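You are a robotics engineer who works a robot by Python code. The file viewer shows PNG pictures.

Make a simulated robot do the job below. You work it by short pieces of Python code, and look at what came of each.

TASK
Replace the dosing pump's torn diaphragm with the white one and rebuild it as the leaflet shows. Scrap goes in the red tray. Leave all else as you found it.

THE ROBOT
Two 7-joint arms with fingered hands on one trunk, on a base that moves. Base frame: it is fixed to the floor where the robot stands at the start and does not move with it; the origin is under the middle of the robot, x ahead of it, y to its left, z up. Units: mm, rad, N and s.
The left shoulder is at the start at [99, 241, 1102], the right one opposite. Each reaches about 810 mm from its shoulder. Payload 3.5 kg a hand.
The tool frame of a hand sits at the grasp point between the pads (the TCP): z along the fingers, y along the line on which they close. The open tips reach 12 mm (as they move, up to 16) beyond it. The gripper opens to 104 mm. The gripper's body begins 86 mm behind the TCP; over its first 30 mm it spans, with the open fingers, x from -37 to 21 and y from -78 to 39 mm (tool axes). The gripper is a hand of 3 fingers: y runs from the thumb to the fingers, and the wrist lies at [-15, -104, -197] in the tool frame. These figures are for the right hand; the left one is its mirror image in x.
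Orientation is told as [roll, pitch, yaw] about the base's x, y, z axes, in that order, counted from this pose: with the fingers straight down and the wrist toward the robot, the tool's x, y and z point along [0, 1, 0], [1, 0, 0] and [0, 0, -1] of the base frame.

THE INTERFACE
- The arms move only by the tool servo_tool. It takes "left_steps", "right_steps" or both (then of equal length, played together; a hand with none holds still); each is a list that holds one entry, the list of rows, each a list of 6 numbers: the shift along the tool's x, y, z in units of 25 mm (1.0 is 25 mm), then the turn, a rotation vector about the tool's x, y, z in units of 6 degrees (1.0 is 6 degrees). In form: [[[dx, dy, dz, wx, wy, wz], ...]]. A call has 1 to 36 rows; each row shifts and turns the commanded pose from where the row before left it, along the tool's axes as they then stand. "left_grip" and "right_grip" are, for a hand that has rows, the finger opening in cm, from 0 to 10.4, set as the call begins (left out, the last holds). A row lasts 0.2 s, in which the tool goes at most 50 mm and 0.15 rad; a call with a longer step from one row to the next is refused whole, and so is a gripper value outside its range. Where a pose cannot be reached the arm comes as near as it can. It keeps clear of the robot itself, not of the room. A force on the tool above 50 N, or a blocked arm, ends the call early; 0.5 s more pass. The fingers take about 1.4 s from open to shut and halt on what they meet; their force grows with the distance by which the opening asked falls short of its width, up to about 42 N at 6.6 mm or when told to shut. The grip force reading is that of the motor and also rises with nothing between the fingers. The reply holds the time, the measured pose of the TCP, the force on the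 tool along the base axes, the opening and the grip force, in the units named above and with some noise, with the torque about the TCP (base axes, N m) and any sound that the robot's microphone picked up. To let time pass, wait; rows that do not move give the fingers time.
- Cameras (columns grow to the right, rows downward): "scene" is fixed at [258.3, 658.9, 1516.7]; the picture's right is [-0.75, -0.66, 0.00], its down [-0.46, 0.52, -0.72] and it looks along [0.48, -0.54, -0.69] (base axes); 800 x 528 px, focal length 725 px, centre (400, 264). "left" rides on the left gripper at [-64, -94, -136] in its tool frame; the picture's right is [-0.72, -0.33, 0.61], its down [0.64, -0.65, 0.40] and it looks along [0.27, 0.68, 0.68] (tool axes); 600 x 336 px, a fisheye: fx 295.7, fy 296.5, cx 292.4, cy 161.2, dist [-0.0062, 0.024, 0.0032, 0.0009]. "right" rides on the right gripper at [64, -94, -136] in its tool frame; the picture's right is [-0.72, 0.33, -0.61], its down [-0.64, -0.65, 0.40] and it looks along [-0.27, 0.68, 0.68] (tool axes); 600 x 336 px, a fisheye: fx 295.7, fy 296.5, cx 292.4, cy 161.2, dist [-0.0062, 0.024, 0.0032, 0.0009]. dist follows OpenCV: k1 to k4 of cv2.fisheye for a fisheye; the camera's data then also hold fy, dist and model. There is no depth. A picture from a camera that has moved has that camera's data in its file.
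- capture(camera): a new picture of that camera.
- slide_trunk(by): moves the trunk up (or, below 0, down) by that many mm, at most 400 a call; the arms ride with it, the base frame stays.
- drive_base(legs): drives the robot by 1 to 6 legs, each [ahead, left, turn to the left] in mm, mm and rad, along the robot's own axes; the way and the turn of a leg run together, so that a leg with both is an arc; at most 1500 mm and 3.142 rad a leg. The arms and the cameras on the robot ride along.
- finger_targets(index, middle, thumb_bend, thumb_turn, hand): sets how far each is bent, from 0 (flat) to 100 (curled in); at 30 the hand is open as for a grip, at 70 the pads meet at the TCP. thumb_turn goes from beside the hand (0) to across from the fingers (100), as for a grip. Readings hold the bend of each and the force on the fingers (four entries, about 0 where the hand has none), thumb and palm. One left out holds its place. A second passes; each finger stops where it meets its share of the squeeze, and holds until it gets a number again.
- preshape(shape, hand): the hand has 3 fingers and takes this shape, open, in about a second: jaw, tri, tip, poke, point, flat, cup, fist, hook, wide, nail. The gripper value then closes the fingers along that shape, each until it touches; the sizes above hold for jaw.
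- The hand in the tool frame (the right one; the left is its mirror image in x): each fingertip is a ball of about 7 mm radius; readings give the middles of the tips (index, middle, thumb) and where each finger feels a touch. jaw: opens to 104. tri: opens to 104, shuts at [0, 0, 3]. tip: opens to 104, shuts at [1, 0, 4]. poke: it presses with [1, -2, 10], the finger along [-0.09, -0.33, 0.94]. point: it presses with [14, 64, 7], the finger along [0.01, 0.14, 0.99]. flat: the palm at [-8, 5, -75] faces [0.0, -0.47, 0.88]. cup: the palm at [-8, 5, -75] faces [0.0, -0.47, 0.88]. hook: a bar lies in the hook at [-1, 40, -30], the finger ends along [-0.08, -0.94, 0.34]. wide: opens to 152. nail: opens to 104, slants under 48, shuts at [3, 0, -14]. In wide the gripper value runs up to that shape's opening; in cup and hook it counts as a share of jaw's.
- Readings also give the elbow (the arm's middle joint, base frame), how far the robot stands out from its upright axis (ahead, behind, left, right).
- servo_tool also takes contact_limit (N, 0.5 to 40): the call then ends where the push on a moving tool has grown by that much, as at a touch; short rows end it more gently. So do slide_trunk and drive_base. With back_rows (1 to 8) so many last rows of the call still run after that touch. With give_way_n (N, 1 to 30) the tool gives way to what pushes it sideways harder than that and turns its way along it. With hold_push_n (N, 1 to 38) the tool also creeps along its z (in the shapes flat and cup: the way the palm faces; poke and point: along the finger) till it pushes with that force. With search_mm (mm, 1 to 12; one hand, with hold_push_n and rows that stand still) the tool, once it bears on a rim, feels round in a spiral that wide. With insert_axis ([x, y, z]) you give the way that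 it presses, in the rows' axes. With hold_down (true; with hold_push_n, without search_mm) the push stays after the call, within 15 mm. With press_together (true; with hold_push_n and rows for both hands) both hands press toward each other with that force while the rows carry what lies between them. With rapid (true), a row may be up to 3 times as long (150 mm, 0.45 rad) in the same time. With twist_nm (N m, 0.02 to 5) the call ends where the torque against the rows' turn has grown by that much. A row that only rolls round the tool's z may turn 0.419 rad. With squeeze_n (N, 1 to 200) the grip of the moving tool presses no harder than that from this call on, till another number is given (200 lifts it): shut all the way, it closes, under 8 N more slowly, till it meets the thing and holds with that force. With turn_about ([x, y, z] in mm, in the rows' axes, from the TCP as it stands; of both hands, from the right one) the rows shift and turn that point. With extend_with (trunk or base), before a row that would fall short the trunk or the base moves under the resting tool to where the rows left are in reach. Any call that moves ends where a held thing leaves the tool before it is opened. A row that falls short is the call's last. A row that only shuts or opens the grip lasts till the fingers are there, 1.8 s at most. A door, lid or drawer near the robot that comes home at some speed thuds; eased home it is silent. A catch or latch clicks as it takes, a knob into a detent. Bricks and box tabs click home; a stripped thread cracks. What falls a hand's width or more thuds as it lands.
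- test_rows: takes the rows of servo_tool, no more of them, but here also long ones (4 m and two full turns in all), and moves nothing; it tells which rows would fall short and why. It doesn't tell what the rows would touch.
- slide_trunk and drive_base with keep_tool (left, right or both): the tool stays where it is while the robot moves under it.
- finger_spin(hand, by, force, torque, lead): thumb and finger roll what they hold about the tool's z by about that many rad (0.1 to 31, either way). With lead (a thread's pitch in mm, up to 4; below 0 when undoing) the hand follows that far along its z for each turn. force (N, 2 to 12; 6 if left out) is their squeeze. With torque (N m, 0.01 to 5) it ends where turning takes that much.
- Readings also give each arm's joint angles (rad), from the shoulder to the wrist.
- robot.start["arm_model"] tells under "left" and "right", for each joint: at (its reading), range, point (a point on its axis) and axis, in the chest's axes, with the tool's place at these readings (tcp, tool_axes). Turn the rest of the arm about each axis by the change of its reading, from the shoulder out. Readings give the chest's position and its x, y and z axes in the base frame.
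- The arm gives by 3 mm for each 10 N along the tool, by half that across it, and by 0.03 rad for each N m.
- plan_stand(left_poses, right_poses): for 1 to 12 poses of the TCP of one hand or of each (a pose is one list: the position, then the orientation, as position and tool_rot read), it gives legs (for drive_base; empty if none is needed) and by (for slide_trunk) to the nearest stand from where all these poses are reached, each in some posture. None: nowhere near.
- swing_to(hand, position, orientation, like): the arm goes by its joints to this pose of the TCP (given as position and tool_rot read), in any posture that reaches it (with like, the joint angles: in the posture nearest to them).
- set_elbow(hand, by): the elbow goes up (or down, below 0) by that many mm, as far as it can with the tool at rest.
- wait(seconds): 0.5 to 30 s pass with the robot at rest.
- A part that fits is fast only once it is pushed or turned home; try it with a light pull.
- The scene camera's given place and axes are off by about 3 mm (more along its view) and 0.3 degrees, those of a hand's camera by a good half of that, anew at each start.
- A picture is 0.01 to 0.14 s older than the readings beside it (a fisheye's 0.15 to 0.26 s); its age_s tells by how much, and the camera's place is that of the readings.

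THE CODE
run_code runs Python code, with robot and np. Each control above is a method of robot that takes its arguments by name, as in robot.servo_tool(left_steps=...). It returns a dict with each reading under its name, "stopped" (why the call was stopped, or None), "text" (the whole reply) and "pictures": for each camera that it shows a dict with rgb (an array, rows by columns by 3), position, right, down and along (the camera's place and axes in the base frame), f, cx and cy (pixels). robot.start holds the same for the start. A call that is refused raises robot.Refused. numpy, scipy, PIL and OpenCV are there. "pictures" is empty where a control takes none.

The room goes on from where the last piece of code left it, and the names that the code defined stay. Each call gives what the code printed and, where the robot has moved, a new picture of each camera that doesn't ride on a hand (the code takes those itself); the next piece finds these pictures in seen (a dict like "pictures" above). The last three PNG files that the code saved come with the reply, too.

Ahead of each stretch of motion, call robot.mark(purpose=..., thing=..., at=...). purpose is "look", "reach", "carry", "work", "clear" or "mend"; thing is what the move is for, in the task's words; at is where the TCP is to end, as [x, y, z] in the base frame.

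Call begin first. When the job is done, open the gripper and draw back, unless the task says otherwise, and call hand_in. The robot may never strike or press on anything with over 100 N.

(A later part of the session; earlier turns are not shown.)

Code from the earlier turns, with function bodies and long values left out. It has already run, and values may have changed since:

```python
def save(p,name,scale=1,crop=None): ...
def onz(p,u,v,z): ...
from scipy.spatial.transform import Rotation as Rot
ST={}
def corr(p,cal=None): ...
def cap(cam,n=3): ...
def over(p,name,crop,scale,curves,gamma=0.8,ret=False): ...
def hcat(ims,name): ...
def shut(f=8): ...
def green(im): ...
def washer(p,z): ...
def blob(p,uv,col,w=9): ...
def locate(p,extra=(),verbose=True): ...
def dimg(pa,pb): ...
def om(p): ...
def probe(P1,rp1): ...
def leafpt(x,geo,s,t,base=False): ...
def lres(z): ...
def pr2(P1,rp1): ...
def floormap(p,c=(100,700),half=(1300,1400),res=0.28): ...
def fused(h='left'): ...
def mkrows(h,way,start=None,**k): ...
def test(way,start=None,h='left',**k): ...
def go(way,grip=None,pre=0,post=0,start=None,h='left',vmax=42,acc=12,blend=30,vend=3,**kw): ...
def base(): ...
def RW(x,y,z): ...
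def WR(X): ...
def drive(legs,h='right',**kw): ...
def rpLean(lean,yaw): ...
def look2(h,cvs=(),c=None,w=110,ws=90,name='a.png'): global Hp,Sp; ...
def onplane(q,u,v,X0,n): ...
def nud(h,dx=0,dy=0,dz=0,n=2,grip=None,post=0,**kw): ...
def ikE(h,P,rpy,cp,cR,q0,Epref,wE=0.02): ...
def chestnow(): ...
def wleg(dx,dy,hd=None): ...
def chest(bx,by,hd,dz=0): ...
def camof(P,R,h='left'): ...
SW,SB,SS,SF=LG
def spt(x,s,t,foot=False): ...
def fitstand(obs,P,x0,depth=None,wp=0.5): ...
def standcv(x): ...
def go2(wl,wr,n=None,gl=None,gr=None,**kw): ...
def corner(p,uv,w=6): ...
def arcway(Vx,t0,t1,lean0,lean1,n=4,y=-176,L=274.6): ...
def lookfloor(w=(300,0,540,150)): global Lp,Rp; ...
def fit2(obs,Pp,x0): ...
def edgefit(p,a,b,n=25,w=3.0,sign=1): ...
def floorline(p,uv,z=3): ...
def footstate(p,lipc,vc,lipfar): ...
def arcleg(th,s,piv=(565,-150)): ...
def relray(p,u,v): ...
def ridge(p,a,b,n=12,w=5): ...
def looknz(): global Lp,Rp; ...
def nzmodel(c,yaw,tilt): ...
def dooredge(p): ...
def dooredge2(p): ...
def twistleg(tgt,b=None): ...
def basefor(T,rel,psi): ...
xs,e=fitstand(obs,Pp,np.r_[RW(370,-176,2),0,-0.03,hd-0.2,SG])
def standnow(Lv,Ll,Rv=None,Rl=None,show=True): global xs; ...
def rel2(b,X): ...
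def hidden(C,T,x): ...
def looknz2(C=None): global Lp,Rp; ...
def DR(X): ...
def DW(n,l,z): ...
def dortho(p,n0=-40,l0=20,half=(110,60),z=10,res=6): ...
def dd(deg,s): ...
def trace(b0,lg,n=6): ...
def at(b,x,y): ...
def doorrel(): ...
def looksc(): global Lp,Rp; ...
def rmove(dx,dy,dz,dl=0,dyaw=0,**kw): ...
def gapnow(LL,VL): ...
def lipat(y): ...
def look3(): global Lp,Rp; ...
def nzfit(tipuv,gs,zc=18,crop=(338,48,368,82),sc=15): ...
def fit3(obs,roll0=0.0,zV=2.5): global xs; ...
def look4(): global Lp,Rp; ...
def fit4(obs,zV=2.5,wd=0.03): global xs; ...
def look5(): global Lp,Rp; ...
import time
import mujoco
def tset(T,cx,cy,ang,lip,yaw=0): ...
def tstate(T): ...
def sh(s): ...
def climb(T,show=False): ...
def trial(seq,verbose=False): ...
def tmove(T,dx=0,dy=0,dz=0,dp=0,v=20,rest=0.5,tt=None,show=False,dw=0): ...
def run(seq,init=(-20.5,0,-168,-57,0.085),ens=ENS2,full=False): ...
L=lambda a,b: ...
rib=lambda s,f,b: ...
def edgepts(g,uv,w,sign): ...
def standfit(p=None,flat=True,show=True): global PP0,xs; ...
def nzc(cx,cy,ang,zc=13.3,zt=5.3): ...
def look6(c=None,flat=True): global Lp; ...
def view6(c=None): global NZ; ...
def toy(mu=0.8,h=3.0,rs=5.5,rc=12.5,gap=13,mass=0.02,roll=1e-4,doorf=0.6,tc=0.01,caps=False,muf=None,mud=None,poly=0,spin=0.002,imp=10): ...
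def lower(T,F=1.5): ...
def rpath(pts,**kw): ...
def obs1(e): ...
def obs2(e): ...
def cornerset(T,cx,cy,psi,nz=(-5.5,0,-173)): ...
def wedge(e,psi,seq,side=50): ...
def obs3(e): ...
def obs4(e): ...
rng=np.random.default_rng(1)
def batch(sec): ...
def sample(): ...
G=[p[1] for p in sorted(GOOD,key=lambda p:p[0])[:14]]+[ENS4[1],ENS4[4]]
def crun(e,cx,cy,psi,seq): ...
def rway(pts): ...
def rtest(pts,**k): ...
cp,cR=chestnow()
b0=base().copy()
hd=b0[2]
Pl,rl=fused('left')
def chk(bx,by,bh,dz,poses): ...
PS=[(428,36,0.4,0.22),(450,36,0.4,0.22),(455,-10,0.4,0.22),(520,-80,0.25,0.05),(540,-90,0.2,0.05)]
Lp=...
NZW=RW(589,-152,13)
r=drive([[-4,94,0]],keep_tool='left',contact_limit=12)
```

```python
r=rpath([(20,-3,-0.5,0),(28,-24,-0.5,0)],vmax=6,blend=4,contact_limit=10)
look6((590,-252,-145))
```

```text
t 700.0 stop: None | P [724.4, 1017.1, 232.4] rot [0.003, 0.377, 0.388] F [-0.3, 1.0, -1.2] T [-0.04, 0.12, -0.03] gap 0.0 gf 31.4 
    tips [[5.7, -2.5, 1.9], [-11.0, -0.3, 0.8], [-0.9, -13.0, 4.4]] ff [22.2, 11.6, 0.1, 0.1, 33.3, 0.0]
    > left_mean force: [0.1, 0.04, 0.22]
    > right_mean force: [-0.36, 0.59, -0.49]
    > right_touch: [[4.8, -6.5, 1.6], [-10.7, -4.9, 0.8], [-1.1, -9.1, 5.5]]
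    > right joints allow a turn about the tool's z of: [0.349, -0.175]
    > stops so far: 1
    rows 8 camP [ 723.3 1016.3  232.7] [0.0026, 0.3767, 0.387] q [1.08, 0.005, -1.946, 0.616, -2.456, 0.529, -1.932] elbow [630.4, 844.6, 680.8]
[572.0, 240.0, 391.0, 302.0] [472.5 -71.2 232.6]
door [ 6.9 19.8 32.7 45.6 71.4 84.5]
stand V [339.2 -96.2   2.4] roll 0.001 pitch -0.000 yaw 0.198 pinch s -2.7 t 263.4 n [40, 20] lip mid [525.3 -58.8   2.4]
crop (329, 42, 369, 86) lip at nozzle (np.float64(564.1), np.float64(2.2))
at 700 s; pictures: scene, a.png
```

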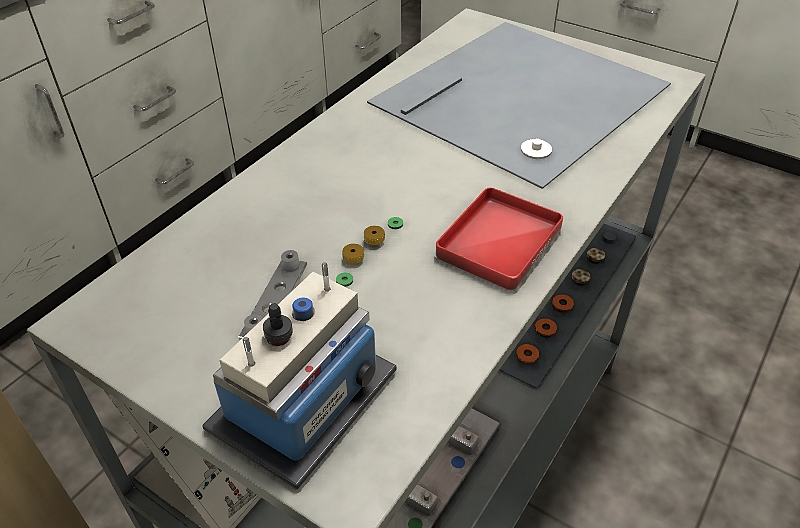

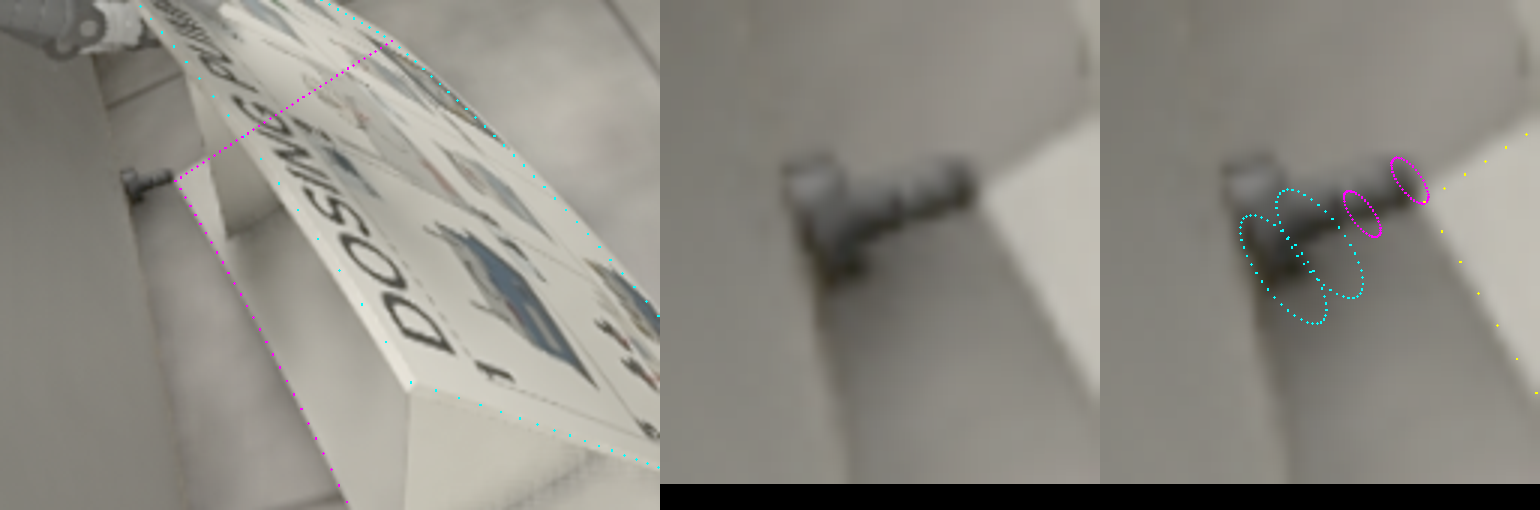

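```python
cr=(329,42,369,82)
ims=[over(Lp,None,cr,12,[],gamma=0.45)]
for c in [(596,-268,-180),(596,-268,-170)]:
    ims.append(over(Lp,None,cr,12,nzc(*c),gamma=0.45))
hcat(ims,'a.png')
print('corner',WR(spt(xs,-SW/2,SF,True)),WR(onz(corr(Lp),329+(982-660)/11,42+190/11,3)))
def obs5(e):
    T=toy(**e);tset(T,-5.5,0,-178,-300,0.25);M_,D_,g=T
    cx,cy,psi=-28,13,0.25;D_.qpos[1]=D_.ctrl[0]=(cx-209*np.sin(psi))*1e-3;D_.qpos[2]=D_.ctrl[1]=(cy+209*np.cos(psi))*1e-3;mujoco.mj_step(M_,D_,50)
    s=tmove(T,-3.5,-27,v=25,rest=0.2);return s['cap'][1],(s['ang']+360)%360-360
def sample():
    lu=lambda a,b:float(np.exp(rng.uniform(np.log(a),np.log(b))))
    mu=lu(0.05,0.5);muf=mu if rng.random()<0.15 else float(rng.uniform(max(mu,0.25),1));return dict(mu=round(mu,2),muf=round(muf,2),mud=round(muf,2),spin=round(lu(2e-4,0.02),4),roll=round(lu(5e-5,3e-3),5),poly=int(rng.choice([0,0,16,24])),h=float(rng.choice([2,2.5,3,3,4])),doorf=round(lu(0.15,1),2),mass=round(lu(0.01,0.03),3),rs=float(rng.choice([4.5,5,5.5])),caps=bool(rng.random()<0.25),imp=int(rng.choice([1,10,10])))
POST2=[]
def batch2(sec):
    t0=time.time();n=0
    while time.time()-t0<sec:
        e=sample();n+=1;d=obs5(e);c=((d[0]+20)/4)**2+((d[1]+178)/6)**2
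        if c>4: continue
        a=obs1(e);c+=((a[0]+3)/3)**2+((a[1]+173)/5)**2
        if c>7: continue
        b=obs2(e);c+=((b[0]-5)/4)**2+((b[1]+174)/6)**2
        if c>9: continue
        POST2.append((c,e,obs3(e),obs4(e)))
    return n
print(batch2(170),len(POST2))
for c,e,o3,o4 in sorted(POST2,key=lambda x:-x[3])[:45]: print(round(c,1),list(e.values()),[bool(o3[0]),o3[2]],o4)
```

```text
corner [ 566.5 -263.7    2.2] [ 565.3 -264.1    3. ]
1152 51
5.0 [0.15, 0.45, 0.45, 0.0064, 0.00057, 0, 4.0, 0.37, 0.017, 4.5, False, 10] [True, (-56, -40)] -108
2.2 [0.11, 0.41, 0.41, 0.0143, 0.00037, 0, 4.0, 0.41, 0.018, 4.5, False, 10] [True, (-85, -85)] -110
5.2 [0.43, 0.43, 0.43, 0.0124, 7e-05, 0, 4.0, 0.86, 0.017, 4.5, True, 1] [True, (-66, -66)] -114
6.6 [0.14, 0.14, 0.14, 0.0044, 0.00255, 0, 4.0, 0.16, 0.016, 4.5, True, 10] [True, (-50, -48)] -114
5.9 [0.05, 0.05, 0.05, 0.0028, 0.00262, 16, 3.0, 0.17, 0.012, 4.5, True, 1] [True, (-53, -53)] -118
3.5 [0.08, 0.08, 0.08, 0.0057, 0.00109, 24, 4.0, 0.2, 0.025, 4.5, True, 10] [True, (-51, -49)] -118
3.1 [0.1, 0.1, 0.1, 0.0091, 0.00015, 24, 4.0, 0.25, 0.03, 5.0, False, 10] [True, (-57, -53)] -121
1.9 [0.1, 0.29, 0.29, 0.0066, 0.00079, 0, 4.0, 0.16, 0.015, 5.5, False, 1] [True, (-57, -55)] -133
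3.4 [0.11, 0.26, 0.26, 0.0077, 0.00053, 0, 2.5, 0.2, 0.017, 5.0, True, 10] [True, (-55, -54)] -135
6.4 [0.2, 0.25, 0.25, 0.016, 0.00211, 16, 3.0, 0.94, 0.011, 5.5, True, 1] [True, (-70, -70)] -136
5.1 [0.19, 0.19, 0.19, 0.0127, 0.00286, 16, 3.0, 0.39, 0.014, 5.0, True, 10] [True, (-62, -62)] -136
5.2 [0.11, 0.11, 0.11, 0.012, 0.00094, 16, 4.0, 0.58, 0.01, 5.0, True, 1] [True, (-56, -54)] -137
1.0 [0.19, 0.36, 0.36, 0.0168, 0.00066, 0, 4.0, 0.21, 0.026, 5.0, False, 10] [False, (-69, -67)] -139
3.4 [0.15, 0.95, 0.95, 0.0028, 0.00084, 0, 3.0, 0.15, 0.024, 5.5, True, 10] [True, (-59, -42)] -141
5.6 [0.09, 0.26, 0.26, 0.0057, 0.00055, 0, 2.0, 0.72, 0.018, 5.5, False, 10] [True, (-62, -61)] -142
3.4 [0.15, 0.15, 0.15, 0.0081, 0.00247, 0, 3.0, 0.44, 0.011, 5.5, True, 1] [True, (-58, -58)] -143
7.1 [0.15, 0.15, 0.15, 0.0082, 0.00063, 24, 2.0, 0.18, 0.019, 5.0, False, 1] [True, (-72, -72)] -143
6.5 [0.06, 0.06, 0.06, 0.0038, 0.00096, 16, 2.0, 0.17, 0.013, 5.5, False, 1] [True, (-62, -61)] -144
1.3 [0.17, 0.26, 0.26, 0.0094, 0.00076, 0, 2.0, 0.31, 0.023, 4.5, False, 10] [True, (-65, -64)] -144
7.3 [0.16, 0.16, 0.16, 0.0145, 6e-05, 16, 2.5, 0.29, 0.011, 5.5, False, 10] [True, (-76, -76)] -144
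1.6 [0.29, 0.29, 0.29, 0.0178, 0.0003, 0, 3.0, 0.52, 0.028, 4.5, False, 10] [True, (-72, -72)] -145
6.1 [0.05, 0.35, 0.35, 0.0075, 0.00025, 0, 2.5, 0.66, 0.015, 4.5, False, 1] [True, (-61, -58)] -145
1.9 [0.14, 0.27, 0.27, 0.011, 0.00098, 0, 3.0, 0.64, 0.017, 5.0, False, 10] [True, (-63, -61)] -145
2.1 [0.11, 0.11, 0.11, 0.0108, 0.00142, 24, 3.0, 0.38, 0.027, 4.5, False, 1] [True, (-63, -60)] -146
3.7 [0.06, 0.06, 0.06, 0.0049, 0.00109, 24, 2.0, 0.2, 0.019, 4.5, True, 10] [True, (-60, -58)] -147
3.2 [0.12, 0.12, 0.12, 0.0142, 0.00219, 24, 2.0, 0.24, 0.027, 5.5, True, 10] [True, (-80, -80)] -148
6.4 [0.4, 0.45, 0.45, 0.0181, 0.00151, 0, 3.0, 0.64, 0.02, 5.5, False, 1] [True, (-77, -77)] -148
4.3 [0.07, 0.07, 0.07, 0.0048, 0.00039, 0, 3.0, 0.47, 0.015, 4.5, True, 10] [True, (-54, -54)] -148
5.2 [0.07, 0.07, 0.07, 0.0098, 0.00026, 24, 3.0, 0.55, 0.025, 4.5, False, 10] [True, (-62, -58)] -149
1.1 [0.14, 0.14, 0.14, 0.0057, 0.00093, 0, 2.5, 0.67, 0.03, 4.5, False, 10] [True, (-62, -61)] -149
1.6 [0.16, 0.16, 0.16, 0.0081, 0.00056, 0, 3.0, 0.47, 0.021, 5.5, True, 10] [True, (-56, -55)] -149
3.2 [0.12, 0.53, 0.53, 0.0134, 0.00148, 0, 4.0, 0.59, 0.017, 4.5, False, 10] [True, (-92, -92)] -150
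1.6 [0.17, 0.17, 0.17, 0.0174, 0.00142, 0, 4.0, 0.68, 0.016, 5.5, False, 10] [True, (-65, -65)] -150
2.7 [0.12, 0.12, 0.12, 0.0129, 0.00232, 0, 3.0, 0.21, 0.02, 4.5, False, 1] [True, (-65, -64)] -150
3.8 [0.1, 0.1, 0.1, 0.0034, 0.0003, 0, 3.0, 0.17, 0.015, 5.0, True, 10] [True, (-52, -52)] -152
4.6 [0.08, 0.53, 0.53, 0.0044, 0.00051, 0, 2.0, 0.67, 0.019, 5.0, True, 10] [True, (-57, -53)] -153
4.1 [0.05, 0.43, 0.43, 0.0076, 0.00029, 0, 3.0, 0.39, 0.016, 5.0, False, 10] [True, (-86, -86)] -153
7.8 [0.19, 0.63, 0.63, 0.0095, 0.00022, 0, 4.0, 0.17, 0.018, 4.5, False, 10] [False, (-81, -81)] -153
1.4 [0.17, 0.84, 0.84, 0.0164, 8e-05, 24, 4.0, 0.24, 0.015, 4.5, False, 10] [False, None] -153
3.7 [0.07, 0.07, 0.07, 0.015, 0.00019, 0, 2.5, 0.28, 0.019, 4.5, False, 10] [True, (-65, -63)] -153
4.0 [0.18, 0.82, 0.82, 0.0044, 0.00068, 0, 2.0, 0.32, 0.01, 5.5, True, 10] [True, (-55, -40)] -153
1.9 [0.14, 0.14, 0.14, 0.017, 0.00034, 0, 2.5, 0.43, 0.027, 5.5, True, 10] [True, (-68, -68)] -154
6.5 [0.05, 0.66, 0.66, 0.0038, 0.00048, 0, 2.0, 0.37, 0.015, 5.5, True, 10] [True, (-56, -54)] -154
7.7 [0.13, 0.13, 0.13, 0.0091, 7e-05, 0, 2.0, 0.3, 0.015, 5.5, False, 10] [True, (-73, -73)] -155
3.5 [0.17, 0.17, 0.17, 0.0066, 9e-05, 0, 2.5, 0.46, 0.022, 4.5, False, 1] [True, (-62, -61)] -155
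at 700 s; pictures: a.png
```

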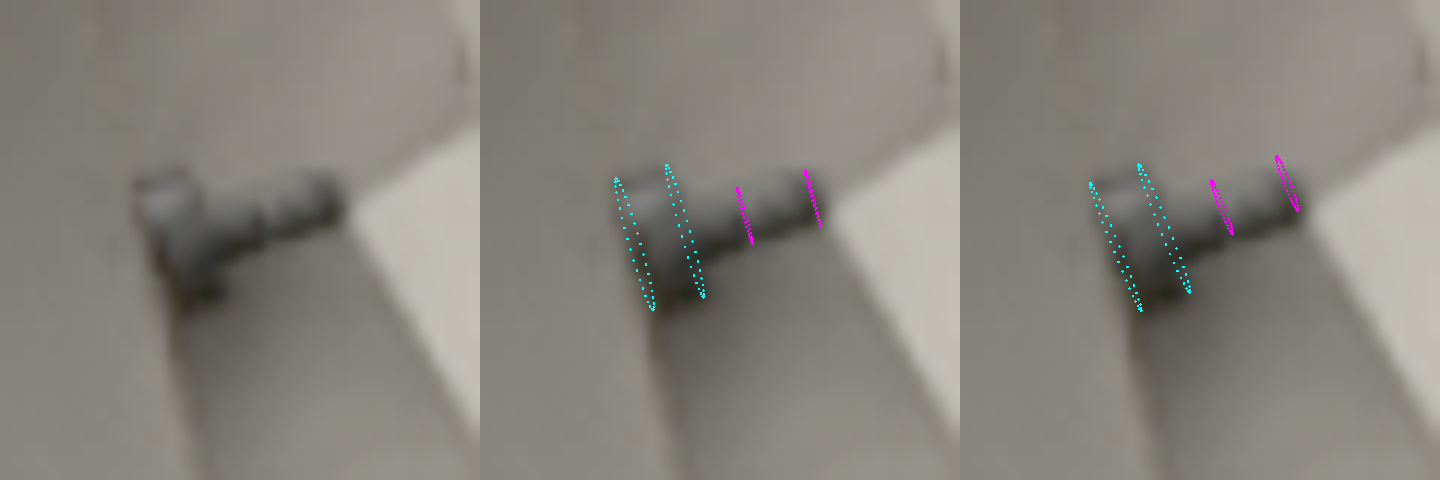

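```python
print(batch2(120),len(POST2))
G2=[p[1] for p in sorted(POST2,key=lambda p:p[0]+max(0,-125-p[3])/8)[:16]]
def under(e,psi,mv):
    T=toy(**e);tset(T,-5.2,0,-179,-38.5,psi);s=tmove(T,*mv,rest=0.2,v=15);return '%s%4d y%4d d%2d'%('UP' if s['tip'][2]>e['rs']*0.96+e['h']-0.8-(1.7 if e['caps'] else 0) else '--',s['ang'],s['cap'][1],s['door'])
for e in G2:
    print(list(e.values()))
    print('     ',' | '.join(under(e,psi,mv) for psi,mv in [(0.1,(12,0)),(0.2,(12,0)),(0.35,(12,0)),(0.5,(12,0)),(0.2,(18,-30)),(0.35,(22,-30)),(0.35,(4,25))]))
```

```text
872 100
[0.13, 0.32, 0.32, 0.0105, 0.00108, 0, 4.0, 0.57, 0.023, 4.5, False, 1]
      ---180 y   0 d11 | ---180 y   0 d12 | -- 180 y   1 d12 | UP 180 y   6 d 0 | ---180 y   0 d 6 | -- 180 y   1 d 5 | -- 180 y  14 d 3
[0.14, 0.38, 0.38, 0.0128, 0.00162, 0, 4.0, 0.94, 0.017, 5.0, False, 1]
      ---180 y   0 d10 | ---180 y   0 d10 | -- 180 y   1 d10 | UP 180 y   4 d 0 | ---180 y   0 d 6 | UP 180 y   1 d 2 | -- 180 y  14 d 2
[0.11, 0.41, 0.41, 0.0143, 0.00037, 0, 4.0, 0.41, 0.018, 4.5, False, 10]
      ---180 y   0 d12 | ---180 y   0 d13 | -- 180 y   1 d13 | UP-180 y   4 d 2 | ---180 y   0 d 6 | -- 180 y   0 d 6 | UP 180 y   4 d 3
[0.25, 0.37, 0.37, 0.0129, 0.00115, 0, 3.0, 0.91, 0.023, 5.0, False, 10]
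      ---180 y   0 d10 | ---180 y   0 d10 | ---180 y   0 d11 | UP-180 y   2 d 3 | ---180 y   0 d 6 | UP 180 y   0 d 2 | -- 180 y  15 d 2
[0.19, 0.36, 0.36, 0.0168, 0.00066, 0, 4.0, 0.21, 0.026, 5.0, False, 10]
      ---180 y   0 d13 | ---180 y   0 d14 | -- 180 y   0 d14 | -- 180 y   2 d14 | ---180 y   0 d 7 | ---180 y   0 d 6 | -- 180 y  10 d 5
[0.1, 0.29, 0.29, 0.0066, 0.00079, 0, 4.0, 0.16, 0.015, 5.5, False, 1]
      ---179 y   0 d13 | ---180 y   1 d14 | UP-179 y   5 d 5 | UP 180 y   6 d 0 | ---180 y   1 d 7 | -- 180 y   2 d 6 | -- 180 y  12 d 4
[0.13, 0.52, 0.52, 0.008, 0.00014, 0, 3.0, 0.35, 0.012, 4.5, True, 10]
      UP-180 y   0 d 1 | UP-180 y   0 d 0 | UP-179 y   0 d 0 | UP 180 y   2 d 0 | UP 180 y   0 d 0 | UP 180 y   0 d 0 | UP 180 y   3 d 0
[0.2, 0.41, 0.41, 0.0099, 0.00046, 24, 4.0, 0.25, 0.011, 4.5, False, 10]
      ---180 y   0 d13 | ---180 y   0 d13 | -- 180 y   1 d14 | -- 179 y   2 d14 | ---180 y   0 d 7 | ---180 y   0 d 6 | UP 174 y   7 d 5
[0.1, 0.1, 0.1, 0.0091, 0.00015, 24, 4.0, 0.25, 0.03, 5.0, False, 10]
      ---180 y   0 d13 | ---180 y   4 d11 | ---180 y  20 d 0 | -- 180 y  15 d 0 | ---180 y   1 d 6 | -- 180 y  17 d 0 | -- 180 y  23 d 0
[0.08, 0.08, 0.08, 0.0057, 0.00109, 24, 4.0, 0.2, 0.025, 4.5, True, 10]
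      ---180 y   0 d13 | ---180 y  13 d 5 | -- 180 y  16 d 0 | -- 180 y  11 d 0 | -- 180 y   3 d 5 | -- 180 y  13 d 0 | -- 180 y  19 d 0
[0.05, 0.05, 0.05, 0.0019, 0.00058, 0, 4.0, 0.28, 0.017, 4.5, True, 10]
      ---180 y   1 d12 | ---178 y  31 d 0 | ---180 y  16 d 0 | ---180 y  11 d 0 | ---180 y  28 d 0 | ---180 y  14 d 0 | ---180 y  19 d 0
[0.17, 0.26, 0.26, 0.0094, 0.00076, 0, 2.0, 0.31, 0.023, 4.5, False, 10]
      ---180 y   0 d11 | ---180 y   0 d11 | UP-179 y   2 d 0 | UP 180 y   1 d 0 | ---180 y   0 d 6 | UP 180 y   0 d 0 | UP 180 y  10 d 1
[0.14, 0.14, 0.14, 0.0057, 0.00093, 0, 2.5, 0.67, 0.03, 4.5, False, 10]
      ---180 y   0 d10 | ---180 y   1 d10 | UP-180 y  10 d 0 | ---180 y  13 d 0 | ---180 y   0 d 6 | UP-180 y   2 d 0 | -- 180 y  20 d 0
[0.29, 0.29, 0.29, 0.0178, 0.0003, 0, 3.0, 0.52, 0.028, 4.5, False, 10]
      ---180 y   0 d11 | ---180 y   0 d12 | ---180 y   0 d12 | -- 180 y   1 d12 | ---180 y   0 d 6 | ---180 y   0 d 5 | -- 180 y  15 d 2
[0.24, 0.24, 0.24, 0.0116, 0.00244, 0, 4.0, 0.32, 0.021, 4.5, False, 10]
      ---180 y   0 d12 | ---180 y   0 d13 | ---180 y   1 d14 | -- 180 y   5 d 7 | ---180 y   0 d 6 | ---180 y   0 d 6 | -- 180 y  15 d 2
[0.21, 0.21, 0.21, 0.0113, 0.00134, 0, 4.0, 0.29, 0.013, 4.5, False, 1]
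      ---180 y   0 d12 | ---180 y   1 d13 | ---180 y   1 d13 | -- 180 y  13 d 0 | ---180 y   0 d 7 | -- 180 y   0 d 6 | -- 180 y  16 d 2
at 700 s; pictures: none, as the robot has not moved
```

```python
G3=G2+G[:3]
def isup(e,s): return s['tip'][2]>e.get('rs',5.5)*0.96+e['h']-0.8-(1.7 if e.get('caps') else 0)
def cpress(e,psi,seq,full=False):
    T=toy(**e);cornerset(T,-24,12,psi,nz=(-5.2,0,-179))
    for a in seq:
        s=tmove(T,*a[:2],rest=0.05,v=a[2] if len(a)>2 else 20)
        if full: print(a,sh(s))
    s=tmove(T,0,0,rest=0.3,tt=0.01)
    return ('%s%4d y%4d d%2d'%('UP' if isup(e,s) else '--',s['ang'],s['cap'][1],s['door'])) if not full else T
for e in G3:
    print(' | '.join(cpress(e,psi,[(0,-10),(13,0),last]) for psi,last in [(0,(8,-12)),(0,(10,-25)),(0.06,(8,-12)),(0.06,(10,-25)),(0.12,(10,-15)),(0.2,(10,-15))]))
```

```text
-- 180 y -14 d 8 | ---180 y -27 d 6 | -- 180 y -16 d 8 | ---180 y -28 d 6 | ---180 y -20 d10 | -- 180 y -23 d 0
-- 180 y -15 d 6 | -- 180 y -27 d 5 | -- 180 y -16 d 6 | ---180 y -29 d 5 | ---180 y -20 d 8 | -- 180 y -24 d 0
-- 180 y -14 d 9 | -- 180 y -27 d 7 | -- 180 y -16 d 9 | -- 179 y -29 d 7 | ---179 y -20 d12 | -- 180 y -23 d 0
-- 180 y -14 d 6 | ---180 y -27 d 5 | -- 180 y -16 d 5 | ---180 y -29 d 5 | -- 178 y -22 d 0 | -- 180 y -24 d 0
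---180 y -14 d11 | -- 180 y -28 d 8 | ---180 y -16 d11 | ---180 y -29 d 8 | ---179 y -20 d14 | -- 180 y -24 d 0
-- 180 y -15 d11 | -- 179 y -28 d10 | -- 180 y -17 d11 | -- 179 y -30 d10 | -- 171 y -26 d 0 | -- 178 y -25 d 0
-- 180 y -14 d 6 | -- 146 y -39 d 0 | -- 135 y -35 d 0 | -- 140 y -43 d 0 | -- 133 y -39 d 0 | -- 169 y -27 d 0
-- 180 y -14 d10 | -- 180 y -27 d 8 | -- 180 y -16 d10 | ---179 y -28 d 8 | ---174 y -17 d13 | ---171 y -18 d14
---180 y -14 d10 | ---179 y -27 d 7 | ---180 y -16 d10 | ---179 y -28 d 7 | ---179 y -20 d13 | ---178 y -23 d 0
---180 y -14 d 9 | ---179 y -26 d 8 | ---179 y -15 d 8 | ---178 y -28 d 8 | ---179 y -19 d13 | -- 179 y -23 d 0
-- 130 y -57 d 0 | -- 146 y -54 d 3 | -- 140 y -50 d 0 | -- 147 y -53 d 1 | -- 160 y -33 d 0 | -- 175 y -25 d 0
-- 180 y -14 d 8 | -- 180 y -26 d 7 | -- 171 y -21 d 3 | -- 163 y -36 d 0 | -- 179 y -20 d 0 | -- 180 y -23 d 0
-- 180 y -14 d 5 | ---180 y -27 d 5 | -- 180 y -15 d 5 | -- 180 y -28 d 5 | -- 178 y -21 d 0 | -- 180 y -23 d 0
-- 180 y -14 d 8 | ---180 y -27 d 5 | -- 180 y -15 d 7 | -- 179 y -29 d 5 | ---180 y -20 d10 | -- 180 y -23 d 0
---180 y -14 d10 | ---179 y -27 d 6 | ---180 y -16 d 9 | ---179 y -28 d 6 | ---180 y -20 d12 | ---180 y -23 d 0
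-- 180 y -14 d10 | ---180 y -27 d 7 | -- 180 y -16 d 9 | ---180 y -28 d 7 | -- 180 y -20 d13 | -- 180 y -23 d 0
-- 177 y -16 d 9 | ---178 y -26 d 8 | -- 180 y -16 d 9 | ---178 y -28 d 8 | -- 177 y -22 d 0 | ---179 y -24 d 0
-- 180 y -15 d 9 | ---178 y -26 d 7 | -- 176 y -18 d 5 | ---177 y -27 d 7 | UP 180 y -14 d11 | UP-179 y  -6 d 9
---165 y  -7 d 0 | ---155 y -16 d 0 | UP-179 y  -1 d10 | UP-177 y  -2 d 8 | UP-175 y   0 d12 | UP-176 y   0 d11
at 700 s; pictures: none, as the robot has not moved
```

```python
G4=[p[1] for p in sorted([p for p in POST2 if p[1]['h']<=3 and p[1]['muf']>=0.25],key=lambda p:p[0])[:14]]
def wedge2(e,psi,seq,side=12,full=False):
    T=toy(**e);cornerset(T,-38+side*np.tan(psi)-4.9*np.tan(psi),-side,psi,nz=(-5.2,0,-179));o=[]
    for a in seq:
        s=tmove(T,*a[:2],rest=0.05,v=a[2] if len(a)>2 else 20)
        o.append(('U' if isup(e,s) else '-')+('C' if s['cap'][2]>12.6+e['h']-0.5 else '-'))
        if full: print(a,sh(s))
    return '%s%4d y%4d d%2d'%(' '.join(o),s['ang'],s['cap'][1],s['door']) if not full else T
for e in G4:
    print(list(e.values()))
    print('     ',' | '.join(wedge2(e,psi,[(f,l)]*2) for psi,f,l in [(0.45,20,-5),(0.45,24,-15),(0.6,20,-5),(0.6,26,-15),(0.78,20,0),(0.78,28,-10)]))
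```

```text
[0.17, 0.26, 0.26, 0.0094, 0.00076, 0, 2.0, 0.31, 0.023, 4.5, False, 10]
      U- UC-180 y   4 d 0 | U- UC-180 y   3 d 0 | U- U--180 y   4 d 0 | U- U--180 y   2 d 0 | U- U--179 y  10 d 0 | -- U--180 y  16 d 0
[0.25, 0.37, 0.37, 0.0129, 0.00115, 0, 3.0, 0.91, 0.023, 5.0, False, 10]
      U- U--180 y   3 d 2 | U- U--180 y   1 d 1 | U- U--180 y   5 d 0 | U- U--180 y   3 d 0 | U- U--180 y  12 d 0 | U- U--180 y   9 d 0
[0.29, 0.29, 0.29, 0.0178, 0.0003, 0, 3.0, 0.52, 0.028, 4.5, False, 10]
      -- ---180 y   1 d31 | U- U- 180 y   0 d 9 | U- U--180 y   4 d 1 | U- U--180 y   2 d 1 | -- -- 180 y  33 d 0 | -- -- 180 y  29 d 0
[0.14, 0.27, 0.27, 0.011, 0.00098, 0, 3.0, 0.64, 0.017, 5.0, False, 10]
      U- U--180 y  12 d 0 | U- U--180 y   9 d 0 | U- U--180 y   8 d 0 | -- U- 180 y  13 d 0 | -- -- 180 y  34 d 0 | -- -- 180 y  30 d 0
[0.13, 0.52, 0.52, 0.008, 0.00014, 0, 3.0, 0.35, 0.012, 4.5, True, 10]
      U- UC-180 y   3 d 0 | U- UC-180 y   2 d 0 | U- U--179 y   6 d 0 | U- U--180 y   5 d 0 | U- U--176 y  14 d 0 | U- U--179 y   9 d 0
[0.15, 0.95, 0.95, 0.0028, 0.00084, 0, 3.0, 0.15, 0.024, 5.5, True, 10]
      U- U--180 y   0 d 5 | U- U--180 y   1 d 4 | U- U--180 y   1 d 2 | U- U- 179 y   5 d 0 | -- U- 179 y  13 d 0 | -- ---175 y  30 d 0
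[0.11, 0.26, 0.26, 0.0077, 0.00053, 0, 2.5, 0.2, 0.017, 5.0, True, 10]
      U- U--180 y  11 d 0 | U- U--180 y   7 d 0 | U- U--180 y   5 d 0 | U- U--180 y   3 d 0 | -- -- 180 y  30 d 0 | -- -- 180 y  27 d 0
[0.17, 0.35, 0.35, 0.0117, 0.00013, 0, 3.0, 0.19, 0.018, 5.0, False, 1]
      U- U--180 y   6 d 1 | U- U--180 y   1 d 1 | U- U--180 y   7 d 0 | U- U--180 y   4 d 0 | U- U--179 y  13 d 0 | U- U--180 y   9 d 0
[0.16, 0.56, 0.56, 0.0088, 0.00035, 0, 3.0, 0.82, 0.023, 5.0, False, 10]
      U- UC-180 y   2 d 0 | U- UC-180 y   1 d 0 | U- U--180 y   3 d 0 | U- U--180 y   2 d 0 | U- U--180 y  12 d 0 | U- U--180 y   8 d 0
[0.18, 0.82, 0.82, 0.0044, 0.00068, 0, 2.0, 0.32, 0.01, 5.5, True, 10]
      U- UC-180 y   1 d 1 | U- U--180 y   0 d 1 | U- U--180 y   1 d 0 | U- U--180 y   1 d 0 | U- UC-180 y   4 d 0 | U- UC-180 y   3 d 0
[0.05, 0.43, 0.43, 0.0076, 0.00029, 0, 3.0, 0.39, 0.016, 5.0, False, 10]
      U- U--180 y  12 d 0 | U- U--180 y   8 d 0 | U- U--180 y   7 d 0 | U- U--180 y   4 d 0 | U- U--179 y  13 d 0 | U- U--178 y   9 d 0
[0.08, 0.32, 0.32, 0.0015, 0.00022, 0, 2.0, 0.69, 0.013, 5.5, True, 10]
      U- U--180 y  10 d 0 | U- U- 180 y  10 d 0 | -- ---180 y  35 d 0 | -- ---159 y  44 d 0 | -- ---154 y  44 d 0 | -- U--142 y  44 d 0
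[0.08, 0.53, 0.53, 0.0044, 0.00051, 0, 2.0, 0.67, 0.019, 5.0, True, 10]
      U- UC-180 y   2 d 0 | U- UC-180 y   2 d 0 | U- U--180 y   3 d 0 | U- U--180 y   1 d 0 | U- U--180 y  10 d 0 | U- U--180 y   6 d 0
[0.07, 0.27, 0.27, 0.0029, 0.00071, 0, 2.0, 0.58, 0.011, 5.5, True, 1]
      U- U--180 y  10 d 0 | U- U--180 y   6 d 0 | U- U--180 y   5 d 0 | U- U--180 y   3 d 0 | -- ---180 y  30 d 0 | -- -- 180 y  26 d 0
at 700 s; pictures: none, as the robot has not moved
```

```python
def wedge3(e,psi,lat,side=14,v=20,depths=(-20,-8,-2,4,10)):
    T=toy(**e);x0=-38-4.9*np.tan(psi);cornerset(T,x0+side*np.tan(psi),-side,psi,nz=(-5.2,0,-179));o=[];x=x0
    for d in depths:
        f=(d-x)/(1-lat*np.tan(psi));s=tmove(T,f,-lat*f,rest=0.05,v=v);x=d
        o.append('%s%3.1f'%('U' if isup(e,s) else '-',s['cap'][2]-13.1))
    return '%s%4d y%3d d%2d'%(' '.join(o),s['ang'],s['cap'][1],s['door']),T
for e in G4:
    print(' | '.join(wedge3(e,psi,lat)[0] for psi,lat in [(0.35,0.5),(0.5,0.0),(0.5,0.4)]))
```

```text
U0.1 U0.3 U2.1 U2.1 U2.1-180 y -2 d 0 | U0.1 U0.5 U2.1 U2.1 U2.1-180 y  7 d 0 | U0.1 U0.6 U2.1 U2.1 U2.1-180 y  2 d 0
U0.0 U0.0 U0.0 U2.9 U3.1-180 y  0 d10 | U0.0 U0.0 U2.6 U3.0 U3.1-180 y  8 d 2 | U0.0 U1.3 U3.1 U3.1 U3.1-180 y  0 d 0
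-0.2 -0.2 -0.2 -0.2 -0.2-179 y  2 d45 | -0.2 -0.2 -0.2 -0.2 -0.2 180 y  8 d40 | U0.1 U0.1 U0.1 U1.0 U3.0-180 y  4 d12
U0.0 U0.5 U3.1 U3.1 U3.1-180 y  3 d 0 | U0.0 U0.1 U0.1 U0.1 U0.1-180 y 40 d 0 | U0.0 U0.1 U0.1 U0.1 U0.1-180 y 40 d 0
U0.1 U0.4 U2.7 U3.2 U3.2-180 y  0 d 7 | U0.1 U0.7 U3.1 U3.2 U3.2-180 y  7 d 0 | U0.1 U1.6 U3.2 U3.2 U3.2-180 y  2 d 0
U0.1 U0.2 U0.1 U-0.1 U-0.6-160 y  7 d21 | U0.1 U0.4 U0.6 U0.1 U-0.3-151 y 12 d21 | U0.1 U0.3 U0.1 U0.1 U0.1-151 y 13 d15
U0.1 U0.9 U2.6 U2.6 U2.6-180 y  0 d 0 | U0.1 U0.2 U0.2 U0.2 U0.2-180 y 38 d 0 | U0.1 U0.2 U0.2 U0.2 U0.2-180 y 38 d 0
U0.0 U0.0 U2.9 U3.1 U3.1-180 y -1 d 5 | U0.0 U0.7 U2.6 U3.1 U3.1-180 y 10 d 1 | U0.0 U1.1 U3.0 U3.1 U3.1-180 y  5 d 1
U0.0 U0.1 U2.5 U3.1 U3.1-180 y  0 d 6 | U0.0 U1.6 U3.1 U3.1 U3.1-180 y  4 d 0 | U0.0 U1.9 U3.1 U3.1 U3.1-180 y  0 d 0
U0.1 U0.2 U2.2 U2.2 U2.2-180 y -2 d 5 | U0.1 U0.3 U2.2 U2.2 U2.2-180 y  1 d 3 | U0.1 U0.3 U2.2 U2.2 U2.2-180 y  0 d 3
U0.0 U1.4 U3.1 U3.1 U3.1-180 y  4 d 0 | U0.0 U0.1 U0.1 U0.1 U0.1-180 y 40 d 0 | U0.0 U0.1 U0.1 U0.1 U0.1-180 y 40 d 0
U0.1 U0.6 U2.2 U2.2 U2.2-180 y  2 d 0 | U0.1 U0.2 U0.2 U0.2 U0.2-179 y 39 d 0 | U0.2 U0.1 U0.2 U0.2 U0.2-180 y 37 d 0
U0.2 U0.2 U2.1 U2.1 U2.1-180 y  0 d 0 | U0.2 U0.8 U2.1 U2.1 U2.1-180 y  4 d 0 | U0.2 U0.9 U2.1 U2.1 U2.1-180 y  2 d 0
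U0.1 U0.6 U2.2 U2.2 U2.2-180 y  2 d 0 | U0.1 U0.2 U0.2 U0.2 U0.2-180 y 37 d 0 | U0.1 U0.2 U0.2 U0.2 U0.2-180 y 37 d 0
at 700 s; pictures: none, as the robot has not moved
```

```python
cp,cR=chestnow();b0=base().copy();hd=b0[2]
def rik(x,y,z,ln,yw,dz=0):
    q,err,mg,E=ikE('right',RW(x,y,z),rpLean(ln,hd+yw),cp+[0,0,dz],cR,ST['right_joint angles'],np.array(ST['right_elbow']),0.002);return q,err,mg
for th in (0.15,0.22,0.3):
    ps=0.45-th;c,s=np.cos(th),np.sin(th);st=np.array([58.5*c-26*s,-58.5*s-26*c])
    for y0 in (-60,-100,-140):
        x0=(280+131-y0*np.sin(ps))/np.cos(ps)
        for ln in (0.3,0.4,0.5):
            o=[]
            for x,y in [(x0,y0),(x0+st[0],y0+st[1])]:
                q,err,mg=rik(x,y,233.5,ln,0.5-th);o.append('(%d,%d) e%.1f j4 %.2f j5 %.2f'%(x,y,err,q[3],q[4]))
            bp=np.array([424.3,-117.1])-np.array([c*x0-s*y0,s*x0+c*y0]);cam=bp+np.array([c*429-s*227,s*429+c*227])
            print(th,ln,o,'base',bp.round(),'cam',cam.round())
```

```text
0.15 0.3 ['(448,-60) e0.0 j4 0.81 j5 -2.75', '(502,-94) e0.0 j4 0.57 j5 -2.43'] base [ -28. -125.] cam [362. 164.]
0.15 0.4 ['(448,-60) e0.0 j4 0.70 j5 -2.46', '(502,-94) e0.2 j4 0.22 j5 -1.92'] base [ -28. -125.] cam [362. 164.]
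0.15 0.5 ['(448,-60) e0.0 j4 0.50 j5 -2.17', '(502,-94) e10.6 j4 0.20 j5 -1.91'] base [ -28. -125.] cam [362. 164.]
0.15 0.3 ['(461,-100) e0.0 j4 0.86 j5 -2.75', '(515,-134) e0.0 j4 0.57 j5 -2.32'] base [-47. -87.] cam [344. 201.]
0.15 0.4 ['(461,-100) e0.0 j4 0.75 j5 -2.43', '(515,-134) e0.1 j4 0.26 j5 -1.81'] base [-47. -87.] cam [344. 201.]
0.15 0.5 ['(461,-100) e0.0 j4 0.59 j5 -2.13', '(515,-134) e10.2 j4 0.21 j5 -1.59'] base [-47. -87.] cam [344. 201.]
0.15 0.3 ['(473,-140) e0.0 j4 0.86 j5 -2.72', '(527,-174) e0.0 j4 0.52 j5 -2.04'] base [-65. -49.] cam [325. 239.]
0.15 0.4 ['(473,-140) e0.0 j4 0.77 j5 -2.37', '(527,-174) e3.1 j4 0.32 j5 -1.57'] base [-65. -49.] cam [325. 239.]
0.15 0.5 ['(473,-140) e0.0 j4 0.60 j5 -2.04', '(527,-174) e13.1 j4 0.31 j5 -1.57'] base [-65. -49.] cam [325. 239.]
0.22 0.3 ['(436,-60) e0.0 j4 0.87 j5 -2.80', '(487,-98) e0.0 j4 0.71 j5 -2.61'] base [ -14. -154.] cam [355. 161.]
0.22 0.4 ['(436,-60) e0.0 j4 0.78 j5 -2.54', '(487,-98) e0.0 j4 0.55 j5 -2.25'] base [ -14. -154.] cam [355. 161.]
0.22 0.5 ['(436,-60) e0.0 j4 0.63 j5 -2.28', '(487,-98) e2.5 j4 0.20 j5 -1.92'] base [ -14. -154.] cam [355. 161.]
0.22 0.3 ['(445,-100) e0.0 j4 0.93 j5 -2.83', '(496,-138) e0.0 j4 0.73 j5 -2.59'] base [ -32. -117.] cam [337. 198.]
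0.22 0.4 ['(445,-100) e0.0 j4 0.85 j5 -2.55', '(496,-138) e0.0 j4 0.59 j5 -2.19'] base [ -32. -117.] cam [337. 198.]
0.22 0.5 ['(445,-100) e0.0 j4 0.72 j5 -2.27', '(496,-138) e0.6 j4 0.21 j5 -1.81'] base [ -32. -117.] cam [337. 198.]
0.22 0.3 ['(454,-140) e0.0 j4 0.96 j5 -2.84', '(506,-178) e0.0 j4 0.72 j5 -2.50'] base [-50. -80.] cam [319. 235.]
0.22 0.4 ['(454,-140) e0.0 j4 0.88 j5 -2.53', '(506,-178) e0.0 j4 0.58 j5 -2.04'] base [-50. -80.] cam [319. 235.]
0.22 0.5 ['(454,-140) e0.0 j4 0.75 j5 -2.22', '(506,-178) e1.5 j4 0.27 j5 -1.58'] base [-50. -80.] cam [319. 235.]
0.3 0.3 ['(424,-60) e0.0 j4 0.92 j5 -2.83', '(472,-102) e0.0 j4 0.81 j5 -2.72'] base [   1. -185.] cam [344. 158.]
0.3 0.4 ['(424,-60) e0.0 j4 0.84 j5 -2.60', '(472,-102) e0.0 j4 0.70 j5 -2.41'] base [   1. -185.] cam [344. 158.]
0.3 0.5 ['(424,-60) e0.0 j4 0.72 j5 -2.36', '(472,-102) e0.0 j4 0.50 j5 -2.10'] base [   1. -185.] cam [344. 158.]
0.3 0.3 ['(430,-100) e0.0 j4 0.99 j5 -2.86', '(478,-142) e0.0 j4 0.85 j5 -2.74'] base [ -17. -149.] cam [326. 195.]
0.3 0.4 ['(430,-100) e0.0 j4 0.92 j5 -2.63', '(478,-142) e0.0 j4 0.75 j5 -2.40'] base [ -17. -149.] cam [326. 195.]
0.3 0.5 ['(430,-100) e0.0 j4 0.81 j5 -2.37', '(478,-142) e0.0 j4 0.58 j5 -2.07'] base [ -17. -149.] cam [326. 195.]
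0.3 0.3 ['(436,-140) e1.8 j4 1.02 j5 -2.86', '(485,-182) e0.0 j4 0.86 j5 -2.72'] base [ -34. -112.] cam [308. 231.]
0.3 0.4 ['(436,-140) e0.0 j4 0.96 j5 -2.64', '(485,-182) e0.0 j4 0.76 j5 -2.34'] base [ -34. -112.] cam [308. 231.]
0.3 0.5 ['(436,-140) e0.0 j4 0.86 j5 -2.36', '(485,-182) e0.0 j4 0.60 j5 -1.99'] base [ -34. -112.] cam [308. 231.]
at 700 s; pictures: none, as the robot has not moved
```

```python
NZW=RW(596,-267,13);F0=base().copy()
robot.mark(purpose='mend',thing='fallen nozzle',at=[float(x) for x in RW(414,-121,234)])
r=rpath([(-6,-5,0.8,0,0.01),(-22,-54,1.5,-0.01,0.125)],vmax=12,blend=5,contact_limit=10)
if r['stopped'] is None:
    Lp=cap('left',8);standfit();view6((596,-267,-178))
```

```text
t 703.1 stop: None | P [713.3, 958.0, 235.0] rot [0.002, 0.367, 0.512] F [1.2, 1.2, 2.2] T [-0.1, 0.18, -0.11] gap 0.0 gf 32.1 
    tips [[5.6, -1.8, 2.2], [-9.9, -1.6, 1.1], [0.1, -13.1, 4.3]] ff [24.9, 9.7, 0.0, 0.0, 34.2, 0.0]
    > left_mean force: [0.15, 0.01, 0.18]
    > right_mean force: [0.62, 1.37, 1.39]
    > right_touch: [[6.5, -5.5, 1.3], [-10.4, -4.8, -0.2], [-0.2, -9.2, 5.3]]
    > right joints allow a turn about the tool's z of: [0.873, -0.349]
    > stops so far: 1
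    rows 8 camP [714.5 958.9 234.9] [0.0021, 0.3663, 0.5125] q [1.115, 0.227, -1.995, 0.913, -2.632, 0.518, -1.855] elbow [652.2, 783.4, 684.9]
[572.0, 240.0, 391.0, 359.0] [ 450.  -125.8  235. ]
stand V [ 321.9 -147.5    2.2] roll 0.001 pitch -0.024 yaw 0.182 pinch s -3.0 t 263.0 n [40, 20] lip mid [ 508.6 -113.1    6.7]
crop (326, 39, 366, 83) lip at nozzle (np.float64(537.0), np.float64(6.6))
at 703 s; pictures: scene, a.png
```

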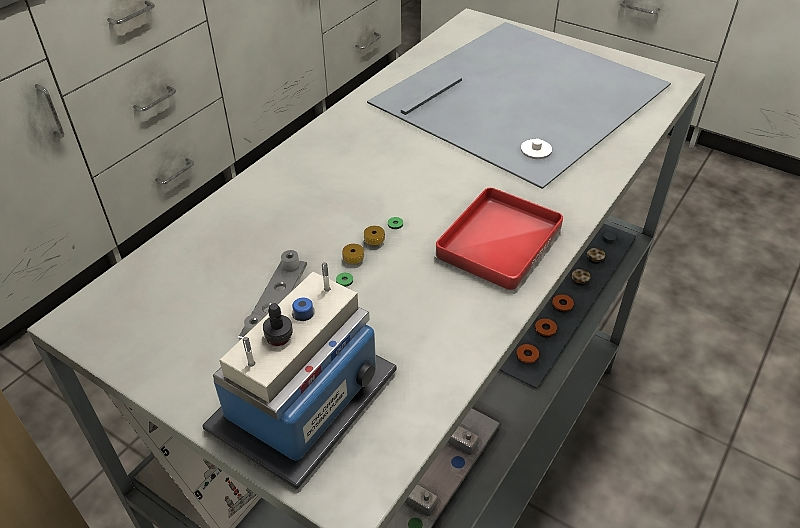

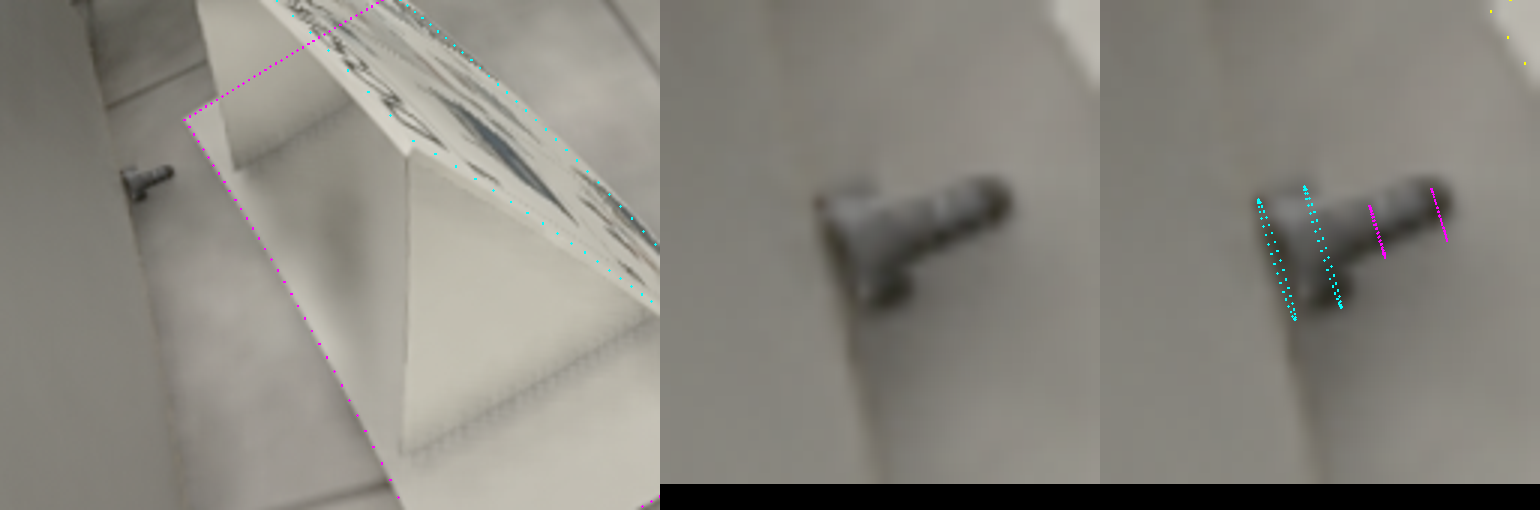

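```python
b=base();tgt=[*RW(-54,-116,0)[:2],b[2]+0.26];leg=twistleg(tgt);print(leg)
r=drive([leg],contact_limit=10)
print(WR(NZW),WR(fused('left')[0]),WR(fused('right')[0]),r['right_mean force'] if 'right_mean force' in r else '')
Lp=cap('left',8);save(Lp,'b.png',2)
```

```text
[np.float64(-68.77545671543086), np.float64(-108.3257959072218), np.float64(0.26)]
t 706.3 stop: stopped in leg 1: the force on the tool changed by as much as was asked; the commanded pose now lies on the row's line, as far along as the tool got | P [698.0, 958.2, 239.9] rot [0.001, 0.368, 0.649] F [0.3, 0.8, -0.4] T [-0.04, 0.15, -0.07] gap 0.0 gf 31.9 
    tips [[5.6, -1.8, 2.2], [-11.5, -3.0, 1.4], [-0.9, -13.6, 3.9]] ff [23.6, 10.4, 0.0, 0.0, 33.6, 0.0]
    > right_touch: [[5.8, -4.6, 0.8], [-10.0, -7.6, -0.1], [-1.5, -9.6, 4.8]]
    > stops so far: 1
    > stopped in leg 1: the force on the tool changed by as much as was asked; the commanded pose now lies on the row's line, as far along as the tool got
    base [233.6, 915.6, 0.351] stands out [572.0, 240.0, 391.0, 362.0]
[ 592.4 -283.7   13. ] [525.4 177.1 272.2] [ 451.4 -119.9  239.2]
at 706 s; pictures: scene, b.png
```

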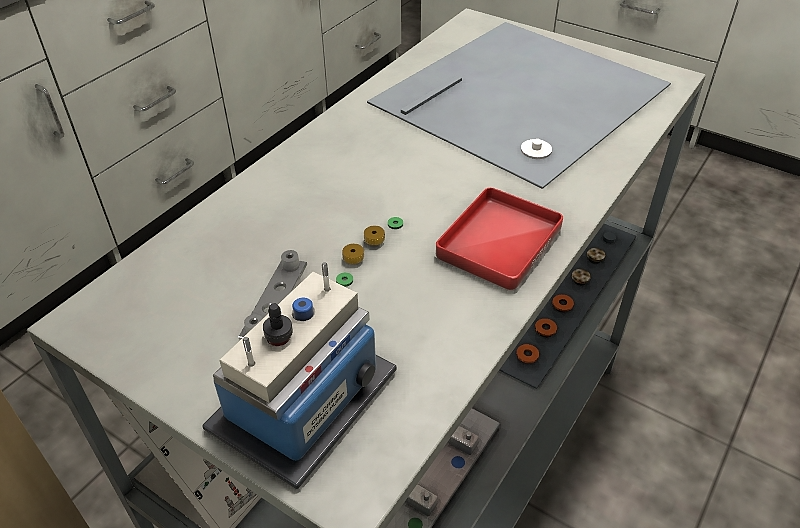

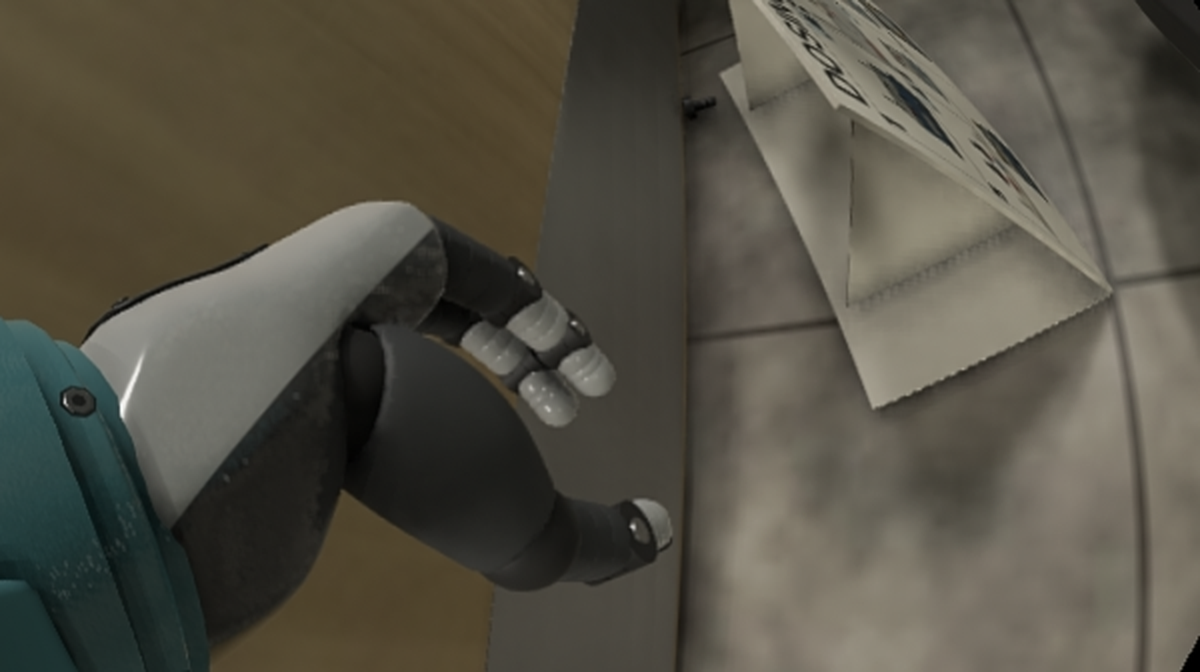

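```python
def relF(X,F=None):
    F=F0 if F is None else F;c,s=np.cos(F[2]),np.sin(F[2]);d=np.array(X[:2])-F[:2];return np.r_[c*d[0]+s*d[1],-s*d[0]+c*d[1],X[2:]].round(1)
fit4([(Lp,'LL',(437.5,204)),(Lp,'VL',(556,146)),(Lp,'LR',(360,37))])
standfit();view6((*WR(NZW)[:2],-171-7))
print('corner in door frame',relF(spt(xs,-SW/2,SF,True)),'yaw',xs[5]-F0[2],'base',relF(np.r_[base()[:2],0]))
```

```text
[587.342, 897.561, 2.482, 0.0, -0.043, 0.499, -3.087, 265.041] [ 0.   0.  -0.  -0.   0.  -0.  -0.   0.   0.  -0.1 -0.1 -0.   0. ] yaw 0.148
stand V [ 327.5 -137.3    2.6] roll 0.001 pitch -0.047 yaw 0.146 pinch s -3.1 t 263.9 n [40, 20] lip mid [ 515.2 -109.8   11.6]
crop (325, 32, 365, 76) lip at nozzle (np.float64(540.7), np.float64(11.3))
corner in door frame [ 553.7 -305.6   11.3] yaw 0.27467357979268614 base [-28.  -61.9   0. ]
at 706 s; pictures: a.png
```

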